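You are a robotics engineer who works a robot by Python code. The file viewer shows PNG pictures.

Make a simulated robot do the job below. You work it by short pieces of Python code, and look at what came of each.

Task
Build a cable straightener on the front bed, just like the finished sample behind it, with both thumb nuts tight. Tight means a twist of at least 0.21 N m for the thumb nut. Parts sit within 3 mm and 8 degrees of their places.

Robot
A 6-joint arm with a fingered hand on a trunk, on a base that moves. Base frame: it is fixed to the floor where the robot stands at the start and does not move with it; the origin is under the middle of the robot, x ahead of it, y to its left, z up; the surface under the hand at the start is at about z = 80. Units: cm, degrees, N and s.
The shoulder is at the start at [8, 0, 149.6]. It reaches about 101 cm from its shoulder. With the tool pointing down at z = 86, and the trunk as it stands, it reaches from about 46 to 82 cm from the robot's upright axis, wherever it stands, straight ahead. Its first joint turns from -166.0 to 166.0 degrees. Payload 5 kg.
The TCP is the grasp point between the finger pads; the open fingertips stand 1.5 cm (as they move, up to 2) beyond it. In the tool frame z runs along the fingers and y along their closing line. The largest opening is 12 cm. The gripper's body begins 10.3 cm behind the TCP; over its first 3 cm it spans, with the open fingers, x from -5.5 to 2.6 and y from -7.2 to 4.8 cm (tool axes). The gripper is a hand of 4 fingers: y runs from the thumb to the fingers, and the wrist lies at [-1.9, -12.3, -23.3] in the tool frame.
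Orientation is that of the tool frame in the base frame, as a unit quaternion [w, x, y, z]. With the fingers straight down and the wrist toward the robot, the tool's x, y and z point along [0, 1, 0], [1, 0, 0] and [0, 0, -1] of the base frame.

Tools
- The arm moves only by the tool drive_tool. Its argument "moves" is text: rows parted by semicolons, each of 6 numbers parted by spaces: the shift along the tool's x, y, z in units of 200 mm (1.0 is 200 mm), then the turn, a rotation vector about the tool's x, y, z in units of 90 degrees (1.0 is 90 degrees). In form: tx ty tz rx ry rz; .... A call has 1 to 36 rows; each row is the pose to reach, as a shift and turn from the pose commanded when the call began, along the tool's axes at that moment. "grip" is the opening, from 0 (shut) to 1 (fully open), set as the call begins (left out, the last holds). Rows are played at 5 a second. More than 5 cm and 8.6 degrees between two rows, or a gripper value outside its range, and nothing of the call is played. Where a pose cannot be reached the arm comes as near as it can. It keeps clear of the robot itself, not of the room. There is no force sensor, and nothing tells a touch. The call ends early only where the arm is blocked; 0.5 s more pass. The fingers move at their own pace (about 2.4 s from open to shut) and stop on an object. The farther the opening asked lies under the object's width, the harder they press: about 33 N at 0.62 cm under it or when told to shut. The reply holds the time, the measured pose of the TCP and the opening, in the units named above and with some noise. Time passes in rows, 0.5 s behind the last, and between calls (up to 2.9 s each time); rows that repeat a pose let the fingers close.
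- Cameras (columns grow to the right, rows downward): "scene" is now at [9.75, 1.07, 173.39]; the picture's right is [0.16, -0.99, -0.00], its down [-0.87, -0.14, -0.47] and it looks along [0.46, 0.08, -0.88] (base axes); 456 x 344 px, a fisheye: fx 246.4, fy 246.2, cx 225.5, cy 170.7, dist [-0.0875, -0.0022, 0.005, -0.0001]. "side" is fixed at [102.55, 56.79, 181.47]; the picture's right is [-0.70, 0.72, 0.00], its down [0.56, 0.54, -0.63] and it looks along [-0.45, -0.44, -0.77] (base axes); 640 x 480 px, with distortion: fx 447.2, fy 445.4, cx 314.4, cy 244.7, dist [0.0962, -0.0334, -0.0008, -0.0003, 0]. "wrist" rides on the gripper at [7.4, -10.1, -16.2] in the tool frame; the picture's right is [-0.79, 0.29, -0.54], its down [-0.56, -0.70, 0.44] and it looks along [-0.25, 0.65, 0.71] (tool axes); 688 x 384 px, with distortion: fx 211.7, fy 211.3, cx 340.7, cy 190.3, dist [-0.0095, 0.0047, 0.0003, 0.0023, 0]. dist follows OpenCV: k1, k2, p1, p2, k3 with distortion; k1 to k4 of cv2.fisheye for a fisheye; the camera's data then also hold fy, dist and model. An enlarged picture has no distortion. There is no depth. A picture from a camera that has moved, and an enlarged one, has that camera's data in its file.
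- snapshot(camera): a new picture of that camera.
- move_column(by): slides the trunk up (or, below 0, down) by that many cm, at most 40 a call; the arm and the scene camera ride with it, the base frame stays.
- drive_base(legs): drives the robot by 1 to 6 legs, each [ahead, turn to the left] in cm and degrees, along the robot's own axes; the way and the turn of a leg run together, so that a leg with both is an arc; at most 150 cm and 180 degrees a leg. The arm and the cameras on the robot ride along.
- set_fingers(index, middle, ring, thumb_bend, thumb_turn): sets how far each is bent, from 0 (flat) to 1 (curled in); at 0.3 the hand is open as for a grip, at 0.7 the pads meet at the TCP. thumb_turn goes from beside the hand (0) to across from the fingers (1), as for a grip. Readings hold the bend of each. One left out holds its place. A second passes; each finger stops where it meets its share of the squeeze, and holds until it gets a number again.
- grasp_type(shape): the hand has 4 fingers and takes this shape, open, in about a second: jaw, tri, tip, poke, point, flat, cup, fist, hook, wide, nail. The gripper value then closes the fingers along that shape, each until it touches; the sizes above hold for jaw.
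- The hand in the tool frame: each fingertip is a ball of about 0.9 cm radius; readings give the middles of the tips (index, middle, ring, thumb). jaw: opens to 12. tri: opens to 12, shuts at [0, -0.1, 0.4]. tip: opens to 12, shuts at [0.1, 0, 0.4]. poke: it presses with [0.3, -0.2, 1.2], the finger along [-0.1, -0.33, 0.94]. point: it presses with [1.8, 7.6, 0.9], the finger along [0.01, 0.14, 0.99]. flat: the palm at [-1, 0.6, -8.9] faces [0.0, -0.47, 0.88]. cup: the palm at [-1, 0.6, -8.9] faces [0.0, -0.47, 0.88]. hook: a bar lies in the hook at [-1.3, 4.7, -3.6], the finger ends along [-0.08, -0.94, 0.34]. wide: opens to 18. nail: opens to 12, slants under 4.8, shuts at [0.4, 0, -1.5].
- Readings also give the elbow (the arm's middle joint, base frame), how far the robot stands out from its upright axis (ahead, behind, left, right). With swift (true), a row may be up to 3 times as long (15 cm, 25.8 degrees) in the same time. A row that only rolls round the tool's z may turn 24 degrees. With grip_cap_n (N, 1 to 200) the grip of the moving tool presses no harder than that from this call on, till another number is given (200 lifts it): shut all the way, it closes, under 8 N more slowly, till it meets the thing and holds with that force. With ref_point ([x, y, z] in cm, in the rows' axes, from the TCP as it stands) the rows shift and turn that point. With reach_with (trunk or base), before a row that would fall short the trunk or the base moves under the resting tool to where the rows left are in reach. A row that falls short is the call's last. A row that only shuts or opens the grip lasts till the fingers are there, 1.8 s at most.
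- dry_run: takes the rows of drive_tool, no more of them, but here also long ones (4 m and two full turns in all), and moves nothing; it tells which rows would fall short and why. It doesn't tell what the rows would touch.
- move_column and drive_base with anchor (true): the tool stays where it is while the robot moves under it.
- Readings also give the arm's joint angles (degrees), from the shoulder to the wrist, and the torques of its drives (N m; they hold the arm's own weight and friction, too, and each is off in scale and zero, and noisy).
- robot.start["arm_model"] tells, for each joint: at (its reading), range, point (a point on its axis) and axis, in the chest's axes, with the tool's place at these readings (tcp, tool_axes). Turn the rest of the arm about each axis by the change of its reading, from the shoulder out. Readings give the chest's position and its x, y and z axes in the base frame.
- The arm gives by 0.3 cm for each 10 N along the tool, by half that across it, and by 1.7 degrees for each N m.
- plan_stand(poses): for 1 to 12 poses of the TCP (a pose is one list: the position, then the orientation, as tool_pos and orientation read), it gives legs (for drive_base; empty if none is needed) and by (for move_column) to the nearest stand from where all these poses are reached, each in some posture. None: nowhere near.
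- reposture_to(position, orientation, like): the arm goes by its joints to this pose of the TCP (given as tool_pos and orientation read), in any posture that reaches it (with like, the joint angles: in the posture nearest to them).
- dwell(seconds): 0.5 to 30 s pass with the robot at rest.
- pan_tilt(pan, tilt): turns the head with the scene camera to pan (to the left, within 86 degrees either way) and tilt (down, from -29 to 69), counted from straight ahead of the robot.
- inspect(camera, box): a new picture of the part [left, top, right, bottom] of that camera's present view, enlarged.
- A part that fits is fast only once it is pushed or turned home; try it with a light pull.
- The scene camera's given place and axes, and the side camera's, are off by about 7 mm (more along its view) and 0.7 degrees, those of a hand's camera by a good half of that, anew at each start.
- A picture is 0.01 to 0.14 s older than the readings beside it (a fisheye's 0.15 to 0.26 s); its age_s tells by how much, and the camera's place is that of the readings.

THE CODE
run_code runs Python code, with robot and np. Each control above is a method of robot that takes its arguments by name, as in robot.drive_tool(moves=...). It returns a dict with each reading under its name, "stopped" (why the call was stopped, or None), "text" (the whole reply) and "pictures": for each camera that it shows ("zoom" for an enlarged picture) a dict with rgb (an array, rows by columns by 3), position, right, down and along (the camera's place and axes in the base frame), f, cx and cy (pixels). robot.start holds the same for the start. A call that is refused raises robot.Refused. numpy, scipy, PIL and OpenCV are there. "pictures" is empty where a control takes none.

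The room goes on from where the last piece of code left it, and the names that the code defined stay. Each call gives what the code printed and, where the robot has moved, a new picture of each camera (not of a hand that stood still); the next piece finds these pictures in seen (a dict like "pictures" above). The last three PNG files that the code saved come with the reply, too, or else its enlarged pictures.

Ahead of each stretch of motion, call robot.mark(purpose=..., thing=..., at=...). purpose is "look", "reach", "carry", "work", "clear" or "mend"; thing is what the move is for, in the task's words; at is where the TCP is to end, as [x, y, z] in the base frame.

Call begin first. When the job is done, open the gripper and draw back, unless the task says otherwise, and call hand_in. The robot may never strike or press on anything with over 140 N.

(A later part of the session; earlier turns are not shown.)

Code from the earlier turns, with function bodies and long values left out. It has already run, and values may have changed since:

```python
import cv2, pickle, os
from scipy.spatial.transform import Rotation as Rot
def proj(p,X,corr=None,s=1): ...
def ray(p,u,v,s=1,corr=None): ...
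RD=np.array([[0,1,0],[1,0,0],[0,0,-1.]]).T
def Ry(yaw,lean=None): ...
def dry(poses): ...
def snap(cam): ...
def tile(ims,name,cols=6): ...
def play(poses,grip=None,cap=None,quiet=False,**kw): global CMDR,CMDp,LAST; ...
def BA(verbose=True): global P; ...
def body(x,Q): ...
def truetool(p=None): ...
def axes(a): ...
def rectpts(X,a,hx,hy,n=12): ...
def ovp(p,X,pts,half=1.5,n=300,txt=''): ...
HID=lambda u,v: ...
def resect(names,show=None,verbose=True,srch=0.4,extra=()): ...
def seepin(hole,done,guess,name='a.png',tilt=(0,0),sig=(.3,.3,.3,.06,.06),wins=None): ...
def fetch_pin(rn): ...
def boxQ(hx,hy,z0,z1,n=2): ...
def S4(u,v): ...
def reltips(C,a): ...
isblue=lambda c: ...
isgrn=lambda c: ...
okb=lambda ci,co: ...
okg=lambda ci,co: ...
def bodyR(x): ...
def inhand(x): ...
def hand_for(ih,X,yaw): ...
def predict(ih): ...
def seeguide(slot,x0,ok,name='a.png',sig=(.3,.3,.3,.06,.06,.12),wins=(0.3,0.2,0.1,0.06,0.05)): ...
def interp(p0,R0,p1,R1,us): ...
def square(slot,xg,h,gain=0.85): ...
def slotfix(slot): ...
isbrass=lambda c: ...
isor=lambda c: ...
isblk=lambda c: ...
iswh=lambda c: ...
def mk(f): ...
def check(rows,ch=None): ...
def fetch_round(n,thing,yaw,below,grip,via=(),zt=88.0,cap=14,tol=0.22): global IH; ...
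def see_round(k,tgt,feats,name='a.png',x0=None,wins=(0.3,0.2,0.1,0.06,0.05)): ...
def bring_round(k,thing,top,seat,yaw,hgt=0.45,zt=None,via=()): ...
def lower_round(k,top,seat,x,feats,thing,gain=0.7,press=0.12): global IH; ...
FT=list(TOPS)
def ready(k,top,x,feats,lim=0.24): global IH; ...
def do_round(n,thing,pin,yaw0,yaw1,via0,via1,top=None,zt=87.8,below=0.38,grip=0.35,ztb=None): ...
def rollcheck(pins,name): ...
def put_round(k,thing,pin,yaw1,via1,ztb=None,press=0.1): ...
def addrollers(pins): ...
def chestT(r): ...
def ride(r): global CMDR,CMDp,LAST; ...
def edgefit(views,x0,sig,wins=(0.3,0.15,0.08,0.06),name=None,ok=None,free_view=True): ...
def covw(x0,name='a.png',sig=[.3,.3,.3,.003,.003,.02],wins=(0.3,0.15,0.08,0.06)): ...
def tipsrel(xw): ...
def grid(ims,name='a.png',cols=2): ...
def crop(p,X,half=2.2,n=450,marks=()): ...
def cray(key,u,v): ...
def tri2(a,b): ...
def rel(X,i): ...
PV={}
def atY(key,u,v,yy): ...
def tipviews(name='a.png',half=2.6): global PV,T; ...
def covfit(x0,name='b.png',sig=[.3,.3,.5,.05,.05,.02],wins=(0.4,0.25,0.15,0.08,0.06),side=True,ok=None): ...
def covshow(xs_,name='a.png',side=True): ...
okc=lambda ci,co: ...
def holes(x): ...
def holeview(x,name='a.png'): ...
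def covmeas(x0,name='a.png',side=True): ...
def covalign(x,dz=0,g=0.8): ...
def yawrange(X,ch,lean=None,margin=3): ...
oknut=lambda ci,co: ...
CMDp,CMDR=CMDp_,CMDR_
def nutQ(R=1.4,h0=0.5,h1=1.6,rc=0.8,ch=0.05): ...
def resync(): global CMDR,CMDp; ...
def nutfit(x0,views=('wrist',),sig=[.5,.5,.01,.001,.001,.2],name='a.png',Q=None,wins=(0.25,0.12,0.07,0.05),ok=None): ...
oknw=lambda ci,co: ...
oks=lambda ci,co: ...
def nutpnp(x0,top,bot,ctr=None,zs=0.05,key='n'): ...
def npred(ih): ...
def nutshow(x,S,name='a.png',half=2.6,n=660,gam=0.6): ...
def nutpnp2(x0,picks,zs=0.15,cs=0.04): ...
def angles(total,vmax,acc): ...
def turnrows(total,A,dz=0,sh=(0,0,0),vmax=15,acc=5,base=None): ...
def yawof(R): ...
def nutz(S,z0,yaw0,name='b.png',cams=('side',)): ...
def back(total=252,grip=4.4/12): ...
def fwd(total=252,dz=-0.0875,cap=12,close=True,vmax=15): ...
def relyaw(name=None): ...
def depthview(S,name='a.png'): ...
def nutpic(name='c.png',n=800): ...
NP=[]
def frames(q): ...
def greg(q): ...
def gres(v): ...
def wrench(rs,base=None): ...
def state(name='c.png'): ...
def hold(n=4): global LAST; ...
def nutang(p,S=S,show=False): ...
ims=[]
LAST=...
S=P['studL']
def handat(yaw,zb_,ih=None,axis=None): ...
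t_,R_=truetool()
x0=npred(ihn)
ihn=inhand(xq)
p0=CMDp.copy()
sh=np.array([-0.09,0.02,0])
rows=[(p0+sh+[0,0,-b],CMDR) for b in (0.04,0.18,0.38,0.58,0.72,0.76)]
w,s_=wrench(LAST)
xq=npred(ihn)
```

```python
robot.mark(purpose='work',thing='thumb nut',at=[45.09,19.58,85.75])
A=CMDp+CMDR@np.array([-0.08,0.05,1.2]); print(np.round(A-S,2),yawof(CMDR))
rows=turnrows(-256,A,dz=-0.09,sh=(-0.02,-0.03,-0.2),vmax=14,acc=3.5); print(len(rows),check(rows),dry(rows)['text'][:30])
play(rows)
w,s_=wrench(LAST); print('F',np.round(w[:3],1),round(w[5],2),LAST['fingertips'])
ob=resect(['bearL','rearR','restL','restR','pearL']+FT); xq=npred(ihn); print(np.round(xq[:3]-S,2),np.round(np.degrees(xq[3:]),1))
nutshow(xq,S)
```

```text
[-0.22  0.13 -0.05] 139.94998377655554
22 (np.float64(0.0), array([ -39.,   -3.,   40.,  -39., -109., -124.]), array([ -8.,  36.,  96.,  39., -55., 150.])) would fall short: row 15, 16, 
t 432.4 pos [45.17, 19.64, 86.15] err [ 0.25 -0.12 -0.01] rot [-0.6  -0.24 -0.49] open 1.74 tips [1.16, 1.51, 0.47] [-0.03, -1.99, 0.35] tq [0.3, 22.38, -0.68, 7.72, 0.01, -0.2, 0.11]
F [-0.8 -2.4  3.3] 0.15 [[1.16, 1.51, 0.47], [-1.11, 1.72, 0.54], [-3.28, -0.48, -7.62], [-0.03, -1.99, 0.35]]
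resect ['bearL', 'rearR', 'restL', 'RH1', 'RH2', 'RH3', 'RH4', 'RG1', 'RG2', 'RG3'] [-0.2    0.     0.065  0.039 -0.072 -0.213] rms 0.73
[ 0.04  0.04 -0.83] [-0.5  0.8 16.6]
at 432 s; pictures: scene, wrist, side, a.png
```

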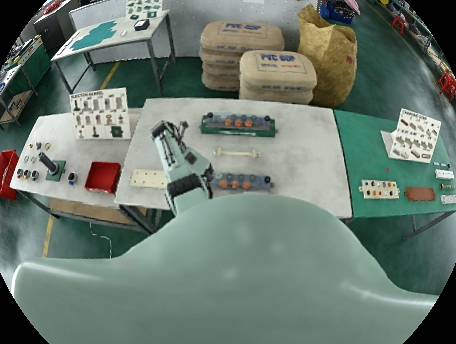

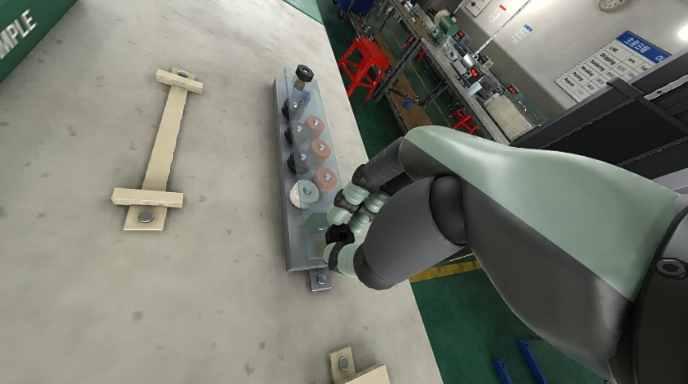

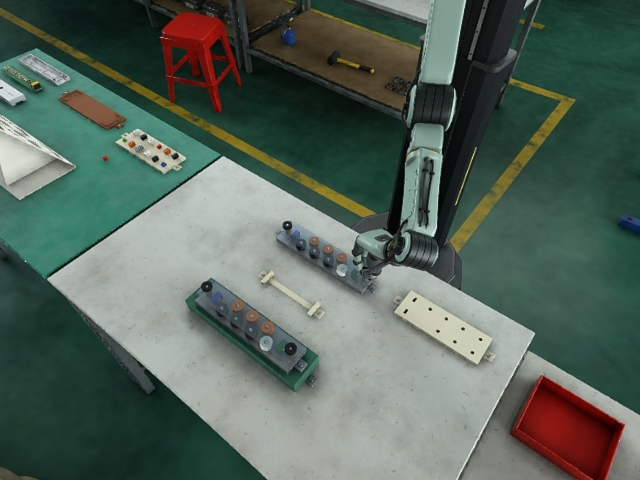

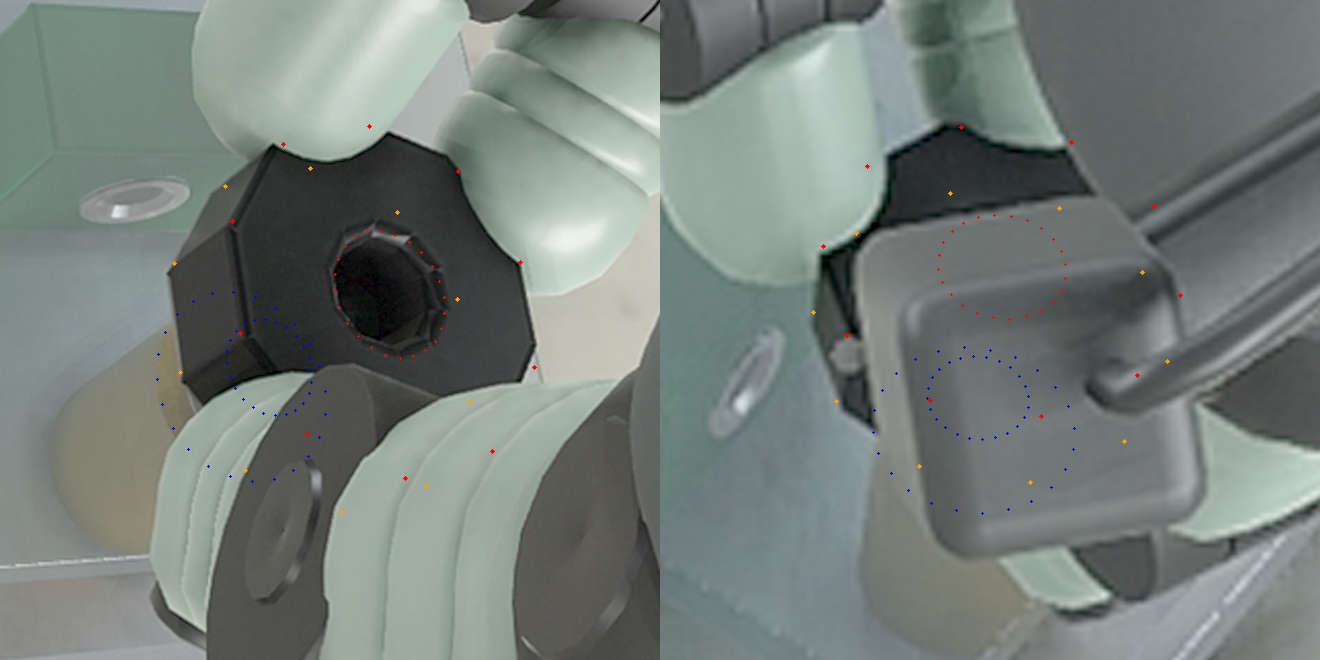

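```python
LEANR=Rot.from_rotvec(np.radians([-2.3,0,0])).as_matrix()
print('thumb/finger z with lean',(RD@LEANR@np.array([0,-2,0.3]))[2],(RD@LEANR@np.array([0,1.7,0.5]))[2])
OFF=np.array([0.17,-0.03,-0.05]); YAW=-116.0
def std(yaw,z):
    R=Ry(yaw)@LEANR; p=S-R@np.array([0.0,0.08,0.8]); p[2]=z; return p-OFF,R
def sweep(y1,zf,vmax,acc):
    """rows from the present yaw to y1 about the stud; zf(w) is the hand's height; what differs at the start fades out"""
    global YAW
    p0,R0=std(YAW,zf(0)); dp=CMDp-p0; dr=Rot.from_matrix(R0.T@CMDR).as_rotvec(); out=[]; tot=y1-YAW
    for a in angles(tot,vmax,acc):
        w=a/tot; k=max(0,1-w*2); p,R=std(YAW+a,zf(w)); out.append((p+dp*k,R@Rot.from_rotvec(dr*k).as_matrix()))
    YAW=y1; return out
def back2(y1,z,grip=4.4/12):
    zc=CMDp[2]+OFF[2]; zh=max(z,85.95)
    zf=lambda w:np.interp(w,[0,0.1,0.75,1],[zc,max(zc,zh),zh,z])
    rows=[(CMDp,CMDR)]+sweep(y1,zf,21,7); print(check(rows)); play(rows,grip=grip)
def fwd2(y1,dz=0,cap=12,close=True,vmax=15,acc=4):
    zc=CMDp[2]+OFF[2]; rows=([(CMDp,CMDR)] if close else [])+sweep(y1,lambda w:zc+dz*w,vmax,acc)
    play(rows,grip=0 if close else None,cap=cap if close else None); w,s_=wrench(LAST); print('  F',np.round(w[:3],1),'twist',round(w[5],2),np.array(LAST['fingertips'])[[0,1,3]].tolist())
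back2(144,86.08)
ob=resect(FT); t_,R_=truetool(); print(np.round(t_-CMDp,2))
a0=relyaw('c.png'); x1=nutz(S,-0.8,(a0+yawof(R_)-126+18)%36-18)
```

```text
thumb/finger z with lean -0.38002190359945326 -0.43137315025187145
(np.float64(0.0), array([ -39.,   -2.,   39.,  -39., -109., -132.]), array([ -8.,  37.,  95.,  39., -54., 150.]))
t 438.0 pos [45.18, 19.41, 85.95] err [ 0.17 -0.14 -0.18] rot [-0.09  0.2  -0.51] open 4.4 tips [1.11, 3.11, 0.56] [-0.04, -3.14, 0.42] tq [0.32, 23.6, -0.44, 8.37, 1.13, -0.76, 0.14]
resect ['RH1', 'RG1', 'RG2', 'RG3'] [ 0.076  0.016  0.03  -0.009  0.015  0.007] rms 0.36
[ 0.2  -0.05 -0.08]
nut angle in hand 3.2 [174] 0.0042 inhand [0.05 0.07 1.51] hand yaw 143.5
nut z -0.857 +- 0.018 yaw -15.5 [98] 0.0081
at 438 s; pictures: scene, wrist, side, c.png, b.png
```

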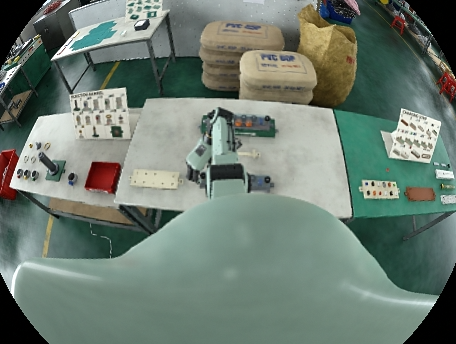

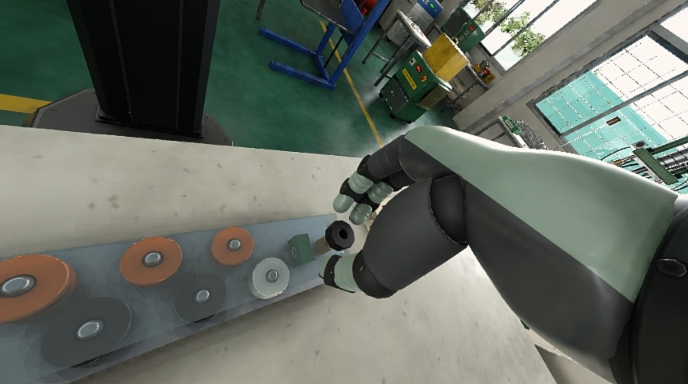

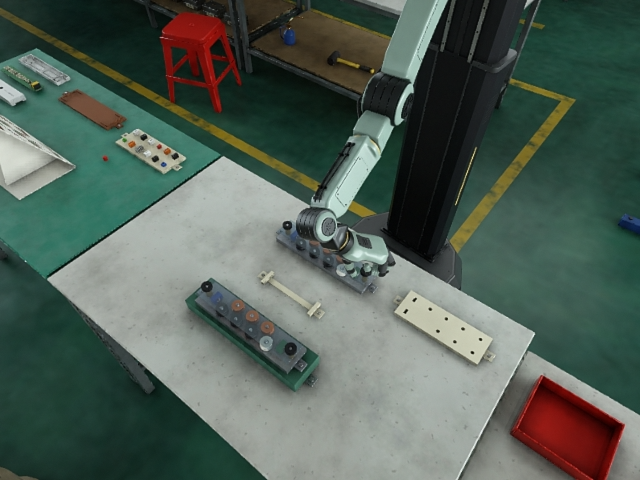

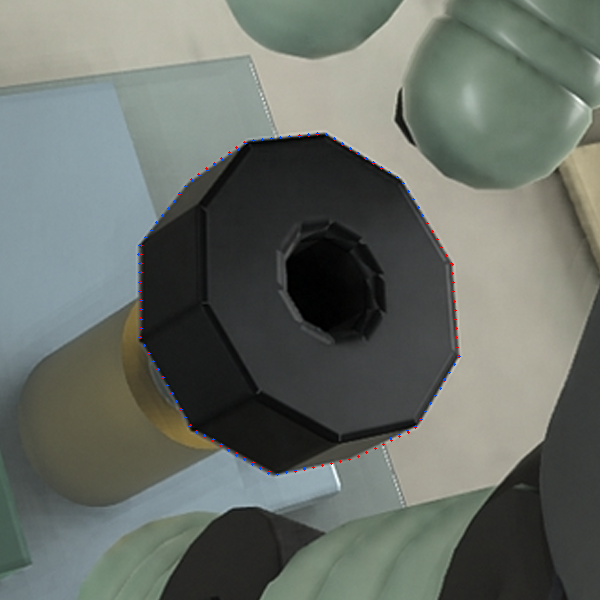

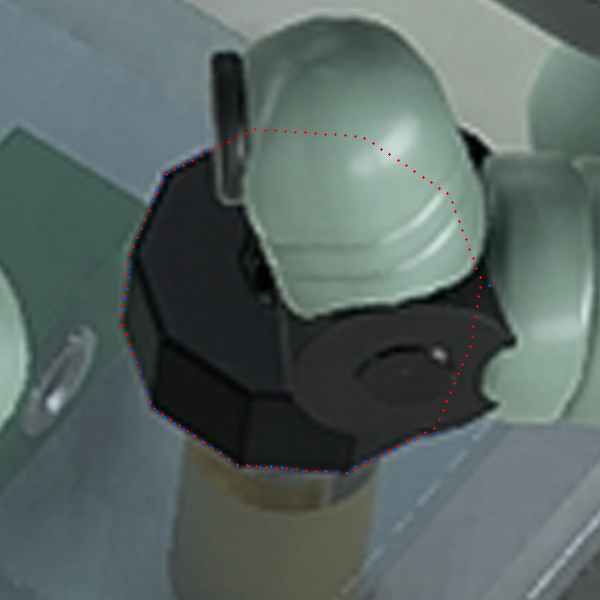

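```python
zz=x1[2]-S[2]
for i,zn in enumerate((85.99,85.92,85.86)):
    fwd2(-116,dz=-0.06)
    back2(144,zn); zz-=0.09
    ob=resect(FT,verbose=False); a0=relyaw(); x1=nutz(S,zz,(a0+yawof(truetool()[1])-126+18)%36-18); zz=x1[2]-S[2]
    if abs(LAST['tool_pos'][2]-CMDp[2])>0.35: break
```

```text
t 444.5 pos [45.14, 19.74, 86.06] err [ 0.17  0.03 -0.01] rot [-0.4   0.03 -0.24] open 1.9 tips [1.16, 1.81, 0.4] [-0.05, -1.86, 0.34] tq [2.91, 25.07, -0.84, 8.91, -1.67, -1.02, 0.36]
  F [ 3.1  1.  -2.8] twist 0.09 [[1.16, 1.81, 0.4], [-1.22, 1.64, 0.48], [-0.05, -1.86, 0.34]]
(np.float64(0.0), array([ -39.,   -2.,   38.,  -39., -109., -131.]), array([ -8.,  37.,  96.,  39., -54., 149.]))
t 449.9 pos [45.19, 19.53, 85.96] err [ 0.18 -0.02 -0.08] rot [ 0.16  0.21 -0.51] open 4.49 tips [1.25, 3.13, 0.36] [0.05, -3.22, 0.39] tq [0.84, 21.7, -0.87, 7.58, 0.93, -0.96, 0.14]
nut angle in hand -0.2 [198] 0.0043 inhand [0.03 0.15 1.48] hand yaw 143.4
nut z -0.951 +- 0.017 yaw 15.5 [91] 0.0073
t 456.2 pos [45.09, 19.69, 85.88] err [ 0.12 -0.02 -0.1 ] rot [-0.27  0.11 -0.6 ] open 1.66 tips [1.15, 1.74, 0.48] [-0.01, -1.97, 0.28] tq [0.76, 21.56, -0.88, 7.31, -0.39, -0.54, 0.13]
  F [-0.  -0.3  3.4] twist 0.06 [[1.15, 1.74, 0.48], [-1.13, 1.72, 0.47], [-0.01, -1.97, 0.28]]
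(np.float64(0.0), array([ -39.,   -2.,   37.,  -39., -109., -132.]), array([ -8.,  37.,  95.,  39., -54., 149.]))
t 461.8 pos [44.97, 19.6, 85.81] err [-0.04  0.05 -0.16] rot [ 0.22  0.36 -0.25] open 4.34 tips [1.15, 3.13, 0.47] [-0.02, -3.18, 0.48] tq [0.17, 22.55, -1.6, 7.97, 0.94, -0.89, 0.11]
nut angle in hand -11.6 [188] 0.0046 inhand [0.08 0.09 1.5 ] hand yaw 143.6
nut z -1.033 +- 0.022 yaw 5.8 [99] 0.0077
t 467.9 pos [44.94, 19.62, 85.79] err [-0.03 -0.09 -0.12] rot [-0.54 -0.05 -0.01] open 1.75 tips [1.13, 1.66, 0.47] [-0.09, -2.06, 0.26] tq [1.64, 25.3, -0.9, 8.22, -1.16, -0.32, 0.29]
  F [ 2.7 -1.4 -0.4] twist 0.08 [[1.13, 1.66, 0.47], [-1.14, 1.63, 0.51], [-0.09, -2.06, 0.26]]
(np.float64(0.0), array([ -39.,   -2.,   37.,  -39., -109., -132.]), array([ -8.,  37.,  95.,  39., -54., 149.]))
t 473.6 pos [45.19, 19.48, 85.75] err [ 0.18 -0.07 -0.16] rot [-0.14  0.3  -0.25] open 4.42 tips [1.17, 3.13, 0.49] [0.01, -3.16, 0.3] tq [0.43, 22.68, -0.99, 7.53, 1.1, -0.81, 0.09]
nut angle in hand -16.6 [186] 0.0053 inhand [0.   0.19 1.6 ] hand yaw 143.7
nut z -1.123 +- 0.021 yaw -0.0 [102] 0.0069
at 474 s; pictures: scene, wrist, side, b.png
```

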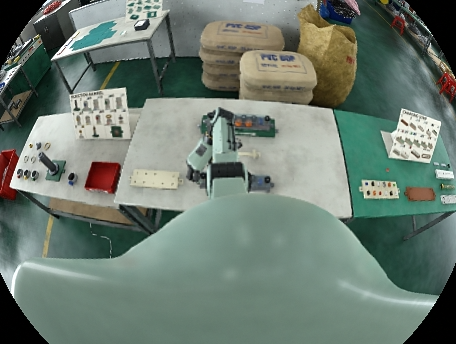

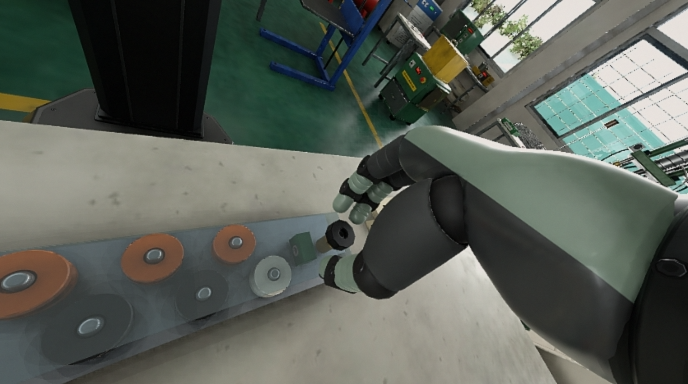

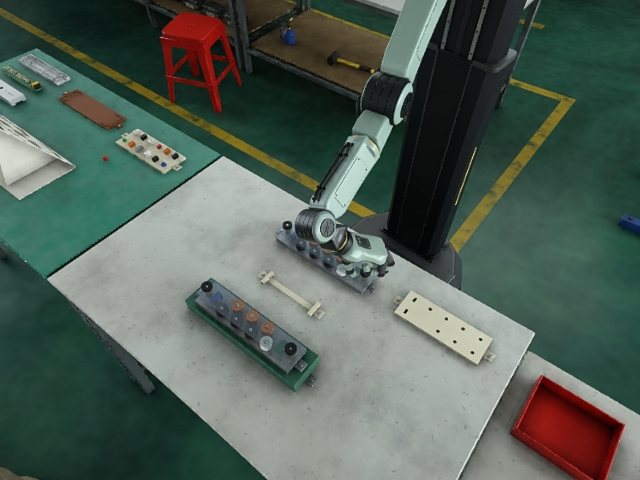

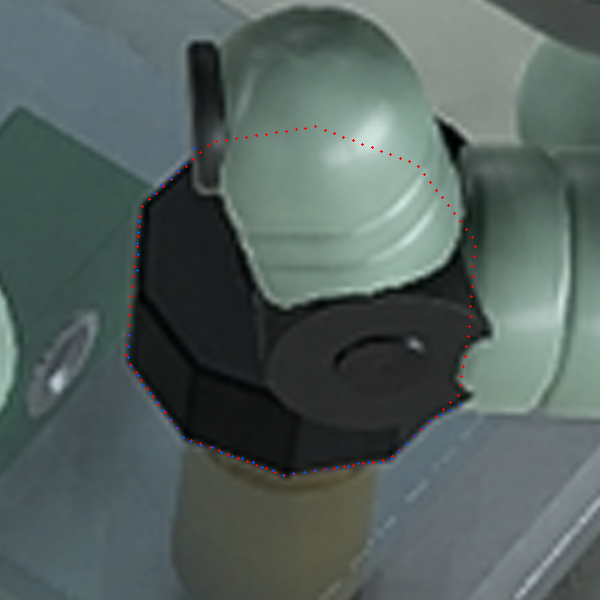

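```python
fwd2(-120,dz=-0.03); nutpic('c0.png')
back2(146,85.85); zz-=0.09
ob=resect(FT,verbose=False); a0=relyaw(); x1=nutz(S,zz,(a0+yawof(truetool()[1])-126+18)%36-18); zz=x1[2]-S[2]
xr=nutz(P['studR'],-1.25,9,name=None)
nutpic('c1.png')
def studdepth(p,S=S):
    x,im=nutang(p); C=body(x,np.array([0,0,1.48])); t,d=ray(p,*proj(p,C)); return im,np.degrees(np.arccos(-d[2]))
ims=[]
for k in (-2,-1,-3):
    im,zen=studdepth(NP[k][2]); ims.append(cv2.resize(im,(400,400))); print(NP[k][0],zen)
tile(ims,'a.png')
```

```text
t 480.0 pos [45.17, 19.7, 85.76] err [ 0.19 -0.01 -0.12] rot [-0.02  0.21 -0.52] open 1.54 tips [1.15, 1.49, 0.51] [-0.08, -1.98, 0.38] tq [0.95, 24.2, -0.96, 6.16, -0.27, -0.49, 0.09]
  F [-0.1 -1.3  2.1] twist 0.04 [[1.15, 1.49, 0.51], [-1.09, 1.7, 0.52], [-0.08, -1.98, 0.38]]
Traceback (most recent call last):
  File "code171", line 1, in <module>
    fwd2(-120,dz=-0.03); nutpic('c0.png')
                         ~~~~~~^^^^^^^^^^
  File "code146", line 6, in nutpic
    t_,R_=truetool(); X=t_+R_@np.array([0.0,0.1,0.9]); p=look('wrist',X,6); im,M=crop(p,X,3.0,n); im=(255*(im/255.)**0.55).astype(np.uint8); NP.append((LAST['time_s'],im,p,M)); Image.fromarray(im).save(name); return im
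          ~~~~~~~~^^
  File "code29", line 6, in truetool
    p=p or FULL['wrist']; Rc,t=camRT(p,VIEW.get(vkey(p),np.zeros(6))); R=Rc@CTR.T; return t-R@CTt,R
           ~~~~^^^^^^^^^
KeyError: 'wrist'
at 480 s; pictures: scene, wrist, side
```

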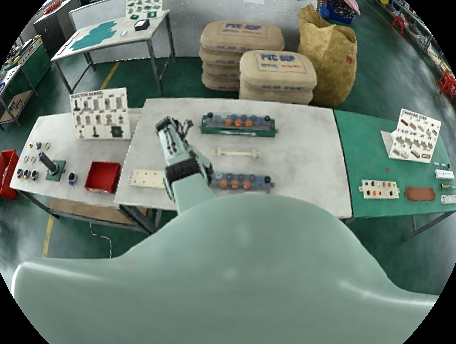

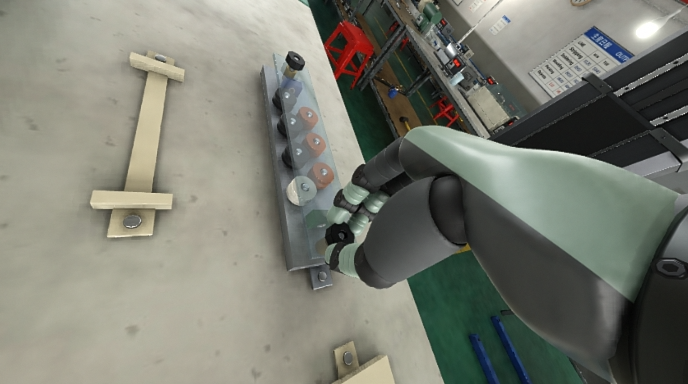

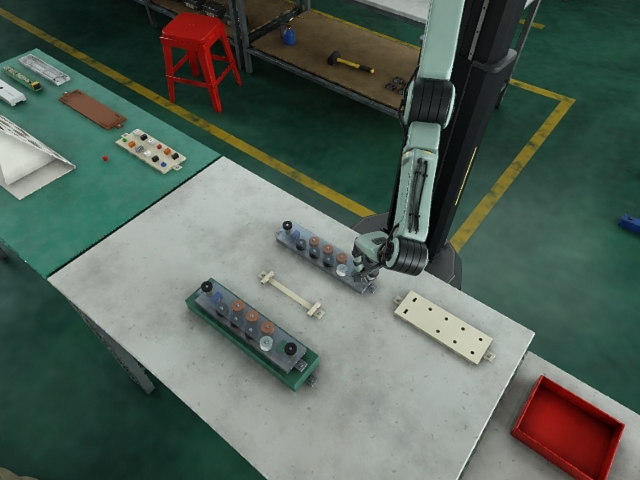

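```python
snap('wrist'); nutpic('c0.png')
back2(146,85.85); zz-=0.09
ob=resect(FT,verbose=False); a0=relyaw(); x1=nutz(S,zz,(a0+yawof(truetool()[1])-126+18)%36-18); zz=x1[2]-S[2]
xr=nutz(P['studR'],-1.25,9,name=None)
nutpic('c1.png')
def studdepth(p,S=S):
    x,im=nutang(p); C=body(x,np.array([0,0,1.48])); t,d=ray(p,*proj(p,C)); return im,np.degrees(np.arccos(-d[2]))
ims=[]
for k in (-2,-1,-3):
    im,zen=studdepth(NP[k][2]); ims.append(cv2.resize(im,(400,400))); print(NP[k][0],zen)
tile(ims,'a.png')
```

```text
(np.float64(0.0), array([ -39.,   -2.,   32.,  -39., -108., -134.]), array([ -8.,  40.,  95.,  39., -54., 152.]))
t 485.7 pos [45.19, 19.58, 85.81] err [ 0.17  0.03 -0.09] rot [ 0.05 -0.02 -0.31] open 4.43 tips [1.08, 3.16, 0.46] [0.05, -3.17, 0.47] tq [0.74, 23.0, -0.51, 7.32, 0.83, -0.7, 0.22]
nut angle in hand 15.2 [186] 0.0053 inhand [0.16 0.13 1.68] hand yaw 145.7
nut z -1.21 +- 0.018 yaw -1.0 [89] 0.0072
nut z -1.216 +- 0.021 yaw 10.0 [185] 0.0064
480.0 40.79288385158178
485.7 40.352777311985584
413.0 40.558758593844836
at 486 s; pictures: scene, wrist, side, b.png, c1.png, a.png
```

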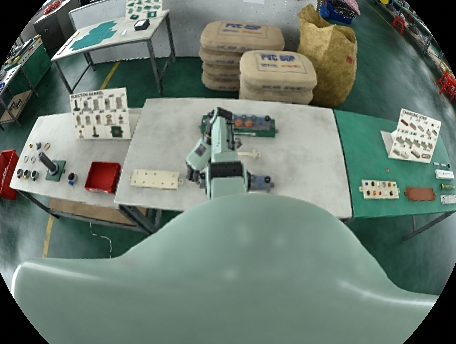

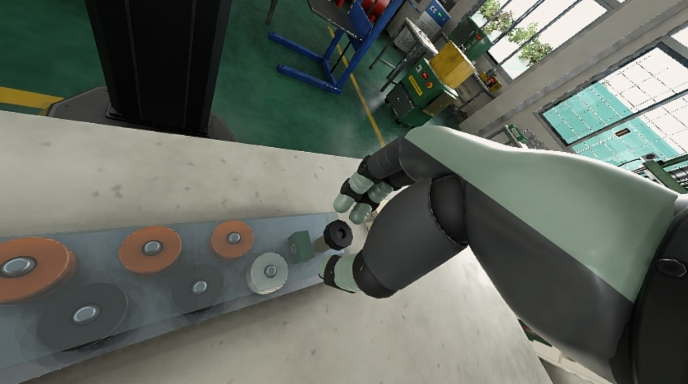

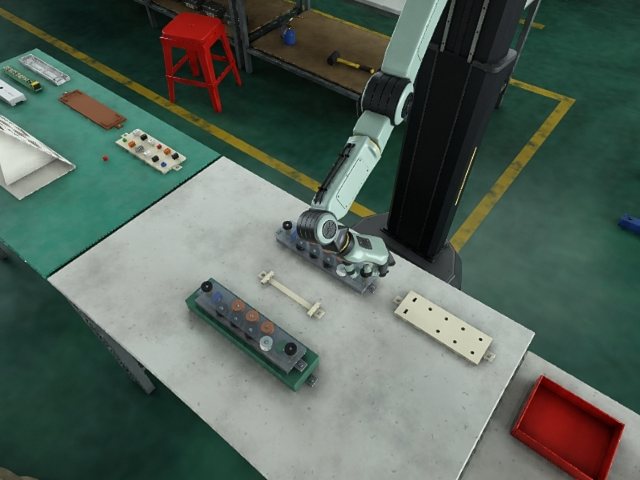

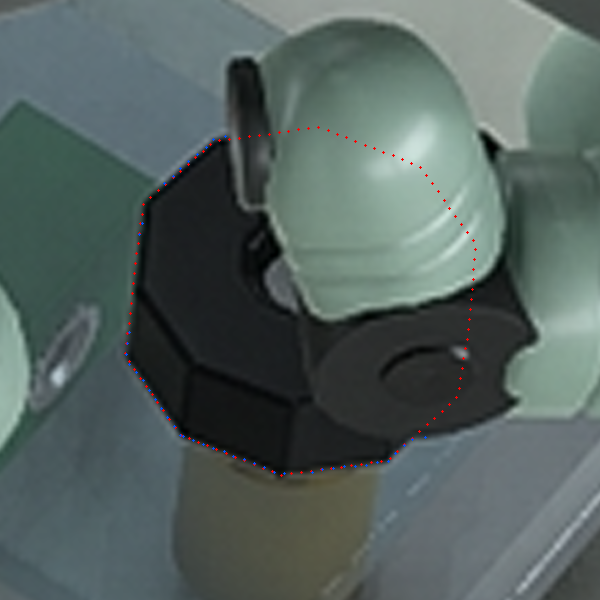

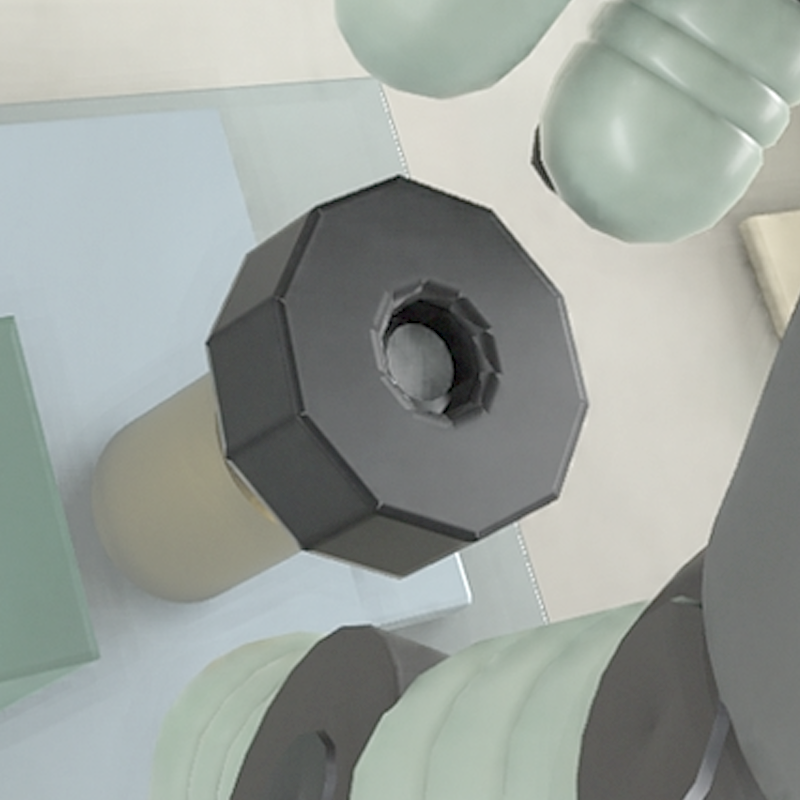

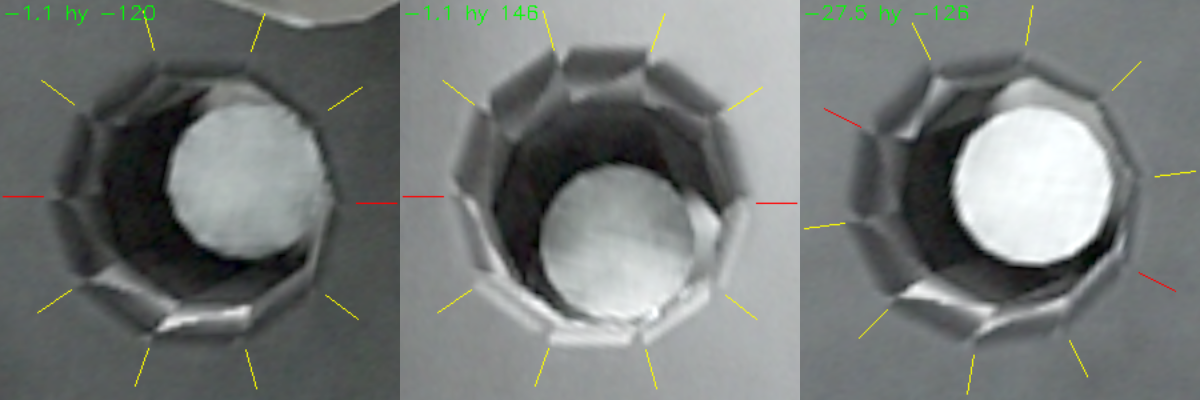

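```python
p1=CMDp-[0,0,0.07]+CMDR@np.array([0.08,0.03,0])
play([(p1,CMDR)],grip=3.4/12,cap=22,quiet=True)
fwd2(0,dz=0,cap=22); state('c0.png')
```

```text
t 489.8 pos [44.72, 19.58, 85.78] err [-0.09 -0.03 -0.05] rot [-0.24  0.27 -0.33] open 2.41 tips [1.05, 1.95, 0.35] [0.0, -1.63, 0.09] tq [2.04, 14.58, -0.93, 11.25, -1.01, 2.34, 0.34]
  F [0.4 5.8 1. ] twist 0.16 [[1.05, 1.95, 0.35], [-1.2, 1.87, 0.27], [0.0, -1.63, 0.09]]
nut angle in hand 17.8 [91] 0.0034 inhand [0.06 0.25 1.53] hand yaw -0.4
  nut angle -0.6 F [0.4 5.8 1. ] twist 0.16 tips [[1.05, 1.95, 0.35], [-1.2, 1.87, 0.27], [0.0, -1.63, 0.09]] z [85.39 85.47 85.53]
at 490 s; pictures: scene, wrist, side, c0.png
```

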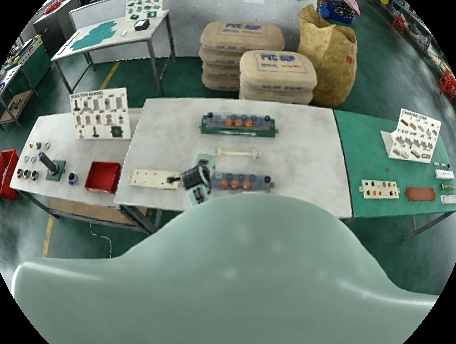

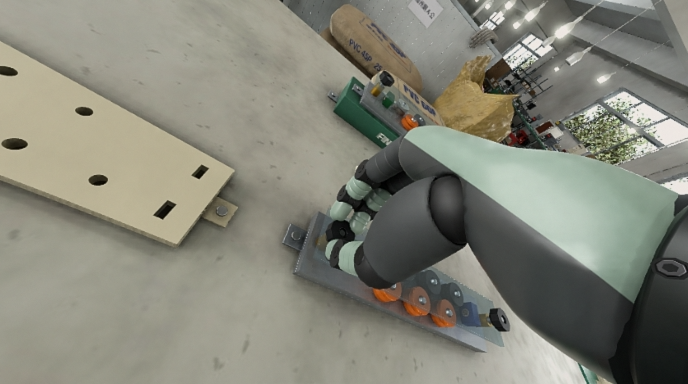

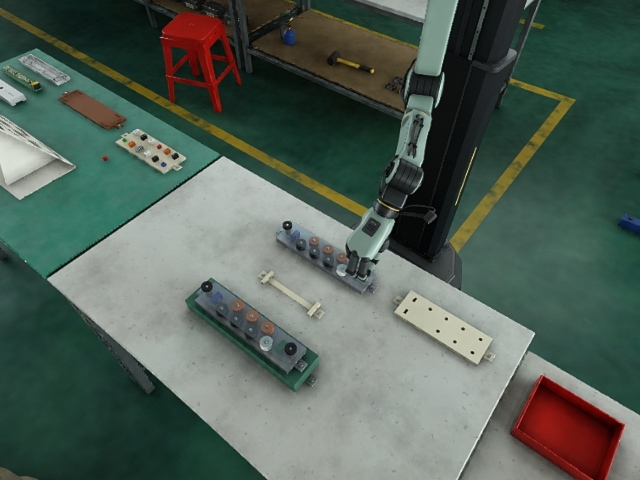

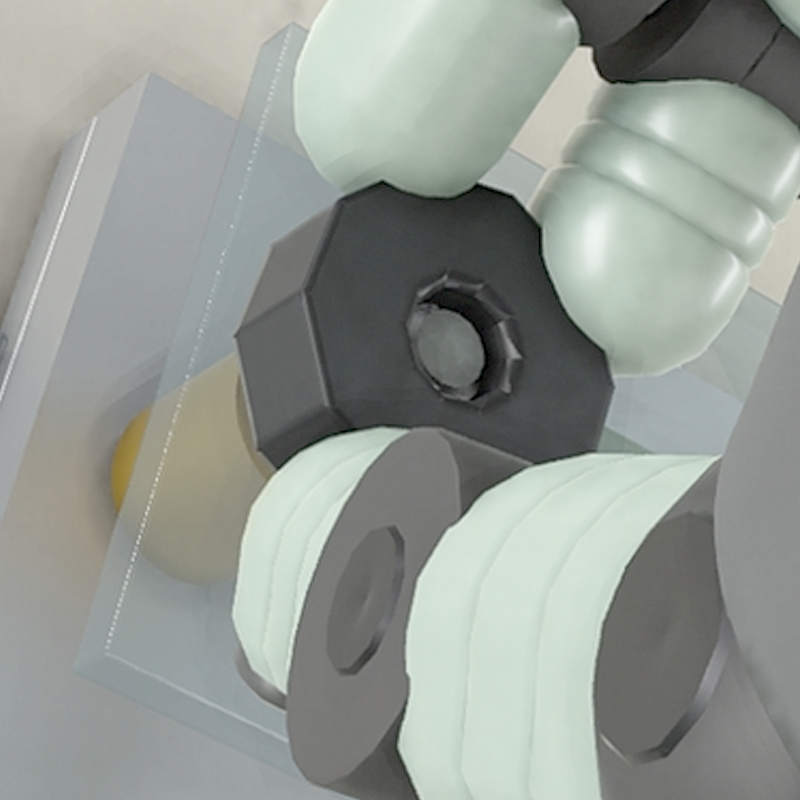

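```python
LEANR=Rot.from_rotvec(np.radians([-3.2,0,0])).as_matrix(); OFF=np.array([0.15,-0.01,-0.1])
zc=CMDp[2]+OFF[2]
rows=[(CMDp,CMDR)]+sweep(132,lambda w:np.interp(w,[0,0.1,0.7,1],[zc,85.97,85.97,85.86]),19,6); print(check(rows)); play(rows,grip=4.2/12)
ob=resect(FT,verbose=False); a0=relyaw(); t_,R_=truetool(); T=t_+np.array(LAST['fingertips'])@R_.T
ihs=R_.T@(S+[0,0,-0.1]-t_); print('stud axis in hand',np.round(ihs,2),'true z',round(t_[2],2),np.round(T[:,2],2),'F',np.round(wrench(LAST)[0][:3],1))
nutpic('c0.png')
```

```text
(np.float64(0.0), array([ -29.,   -2.,   46.,  -21., -100., -122.]), array([ -7.,  32.,  95.,  40., -54.,  34.]))
t 493.8 pos [45.22, 19.48, 85.89] err [ 0.19 -0.02 -0.07] rot [ 0.02 -0.1  -0.53] open 4.26 tips [1.13, 2.99, 0.5] [-0.03, -3.08, 0.42] tq [0.32, 22.12, -0.98, 8.71, 1.19, -0.56, 0.15]
nut angle in hand -6.8 [200] 0.0049 inhand [-0.01  0.18  1.78] hand yaw 131.5
stud axis in hand [0.   0.25 0.67] true z 85.86 [85.53 85.61 92.41 85.27] F [-0.1 -0.1 -0.1]
at 494 s; pictures: scene, wrist, side, c0.png
```

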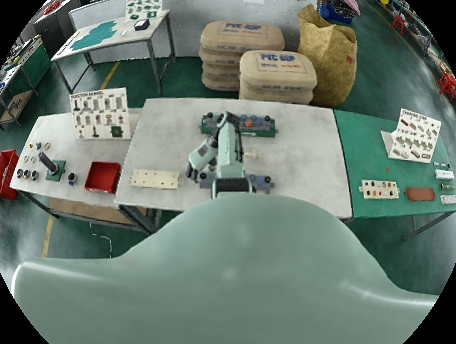

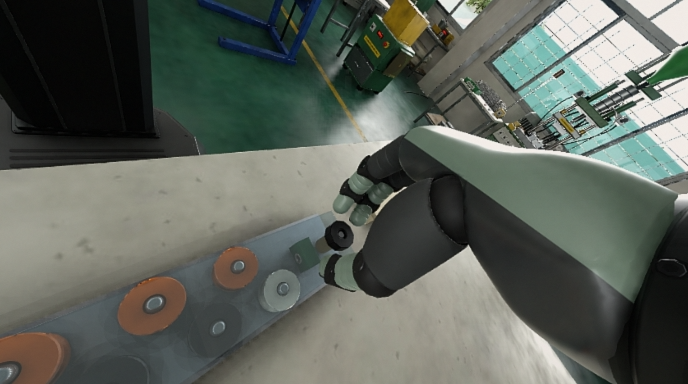

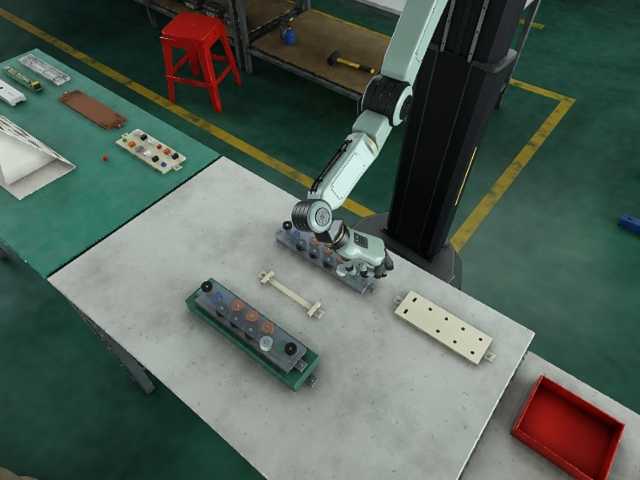

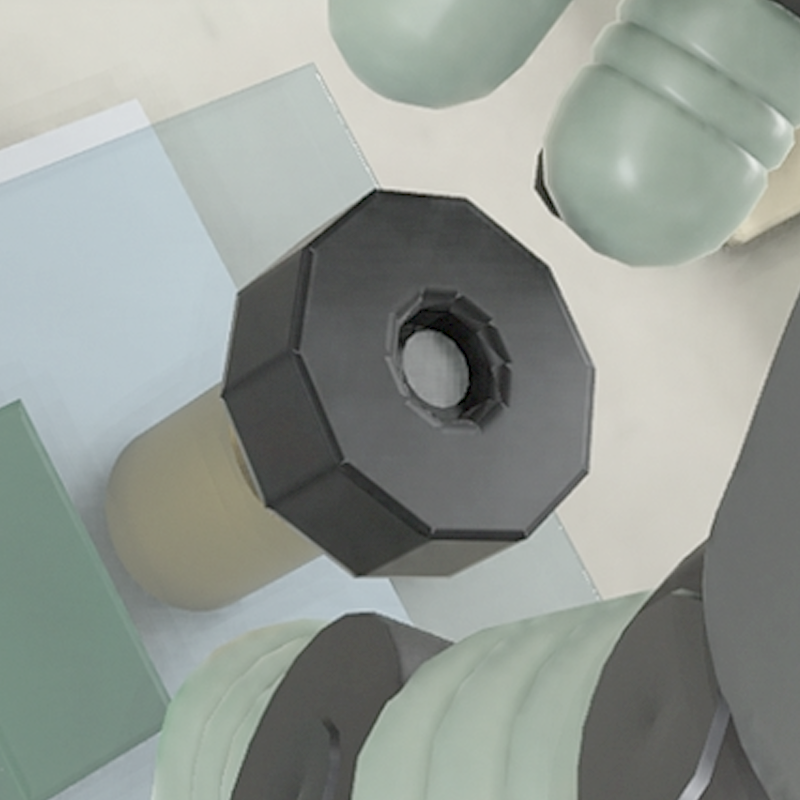

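```python
sh=CMDR@np.array([0,0.18,0]); sh[2]=-0.2
play([(CMDp+sh,CMDR)],grip=2.9/12,cap=200,quiet=True)
play([(CMDp,CMDR)],grip=0,cap=200); state('c0.png')
AX=CMDp+CMDR@np.array([-0.02,0.04,0.7])
if LAST['fingertips'][3][1]>-2.3:
    play(turnrows(-30,AX,vmax=9,acc=4)); state('c1.png')
```

```text
t 495.2 pos [45.16, 19.37, 85.79] err [ 0.25 -0.27  0.03] rot [-0.06  0.11 -0.52] open 2.2 tips [1.1, 1.94, 0.31] [0.02, -1.86, 0.18] tq [-0.84, 20.05, -1.39, 7.92, 1.98, -0.92, 0.29]
nut angle in hand -6.7 [121] 0.0077 inhand [0.06 0.15 1.51] hand yaw 131.4
  nut angle -1.3 F [0.  3.9 0.7] twist 0.14 tips [[1.1, 1.94, 0.31], [-1.21, 1.71, 0.32], [0.02, -1.86, 0.18]] z [85.61 85.58 85.53]
t 496.7 pos [45.12, 19.4, 85.79] err [ 0.26 -0.23  0.03] rot [ 0.13  0.15 -0.28] open 1.99 tips [1.14, 1.77, 0.41] [-0.13, -1.78, 0.17] tq [-1.74, 17.16, -0.66, 8.62, 2.53, 0.4, 0.2]
nut angle in hand -0.5 [124] 0.0051 inhand [0.02 0.03 1.57] hand yaw 101.7
  nut angle 11.2 F [-1.2  5.7  3.2] twist 0.1 tips [[1.14, 1.77, 0.41], [-1.12, 1.64, 0.26], [-0.13, -1.78, 0.17]] z [85.33 85.47 85.36]
at 497 s; pictures: scene, wrist, side, c0.png, c1.png
```

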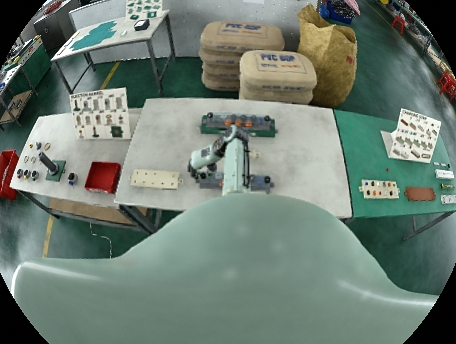

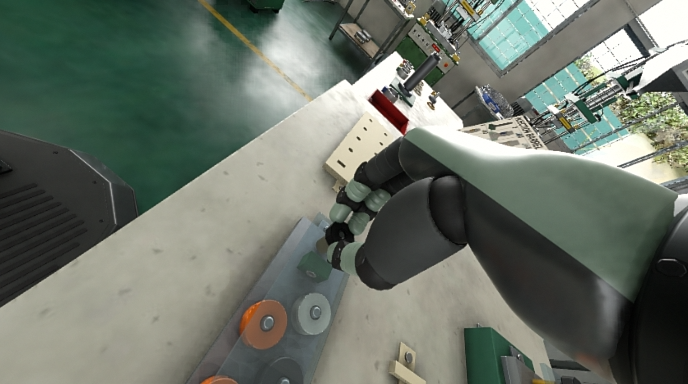

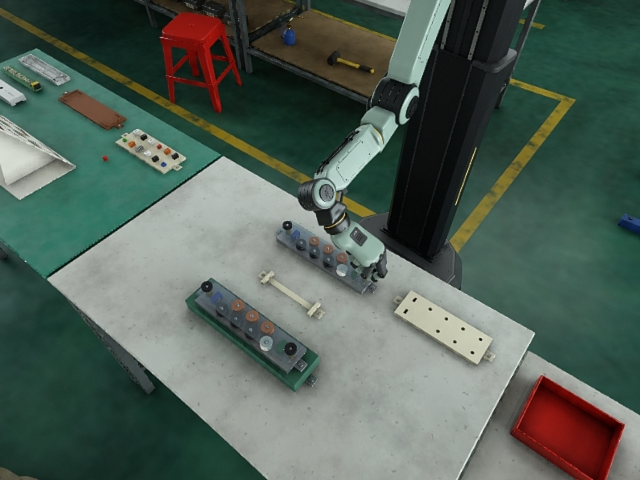

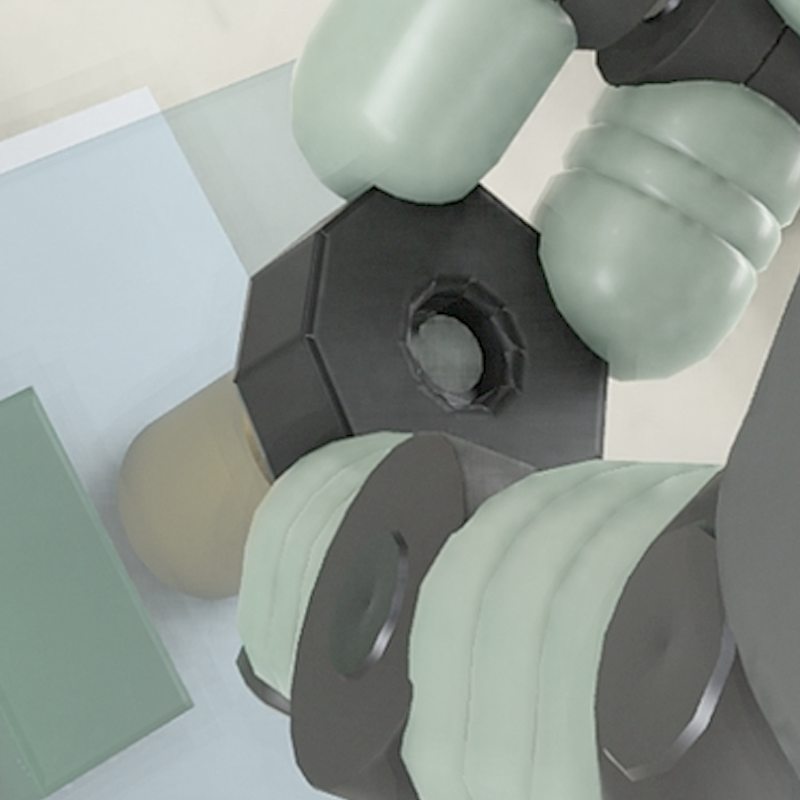

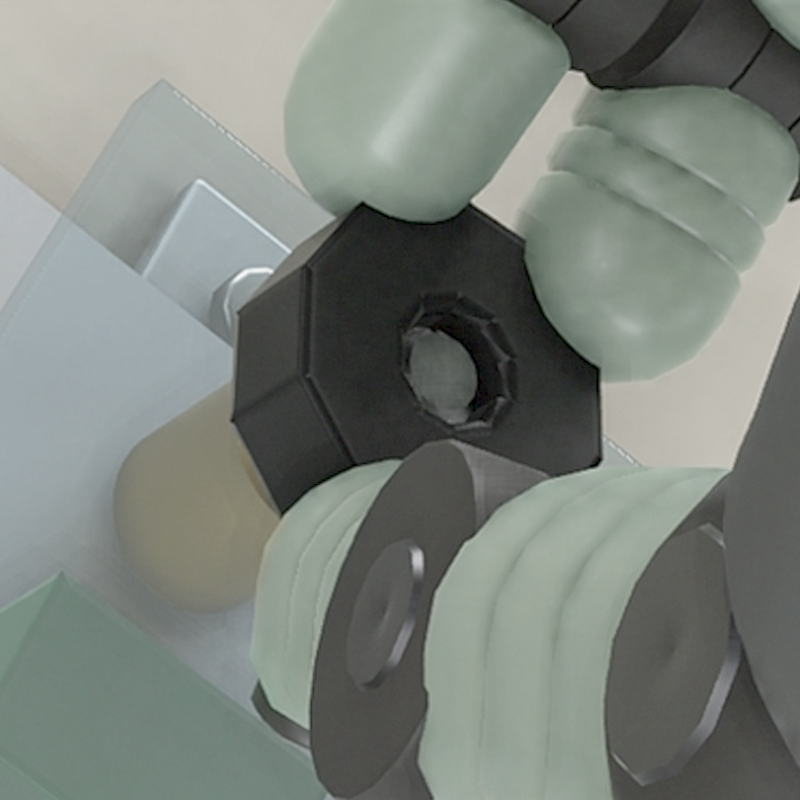

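```python
sh=CMDR@np.array([0,0.05,0]); sh[2]=-0.22
play([(CMDp,CMDR),(CMDp+sh,CMDR)],grip=3.5/12,quiet=True); print(LAST['opening'],LAST['fingertips'],np.round(wrench(LAST)[0][:3],1))
play([(CMDp,CMDR)],grip=0,cap=200); state('c0.png')
```

```text
3.66 [[1.13, 2.59, 0.4], [-1.08, 2.59, 0.39], [-3.36, -0.88, -6.56], [0.21, -2.74, 0.23]] [ 0.7 -0.9  9.2]
t 500.1 pos [45.21, 19.59, 85.62] err [ 0.36 -0.08  0.08] rot [-0.45  0.09 -0.52] open 1.46 tips [1.21, 1.67, 0.48] [-0.02, -1.98, 0.37] tq [-0.17, 13.71, -1.27, 5.76, 1.23, -0.15, 0.11]
nut angle in hand -0.2 [131] 0.0092 inhand [ 0.13 -0.04  1.63] hand yaw 101.6
  nut angle 11.4 F [1.2 2.7 7.8] twist -0.0 tips [[1.21, 1.67, 0.48], [-1.14, 1.53, 0.38], [-0.02, -1.98, 0.37]] z [85.41 85.49 85.34]
at 500 s; pictures: scene, wrist, side, c0.png
```

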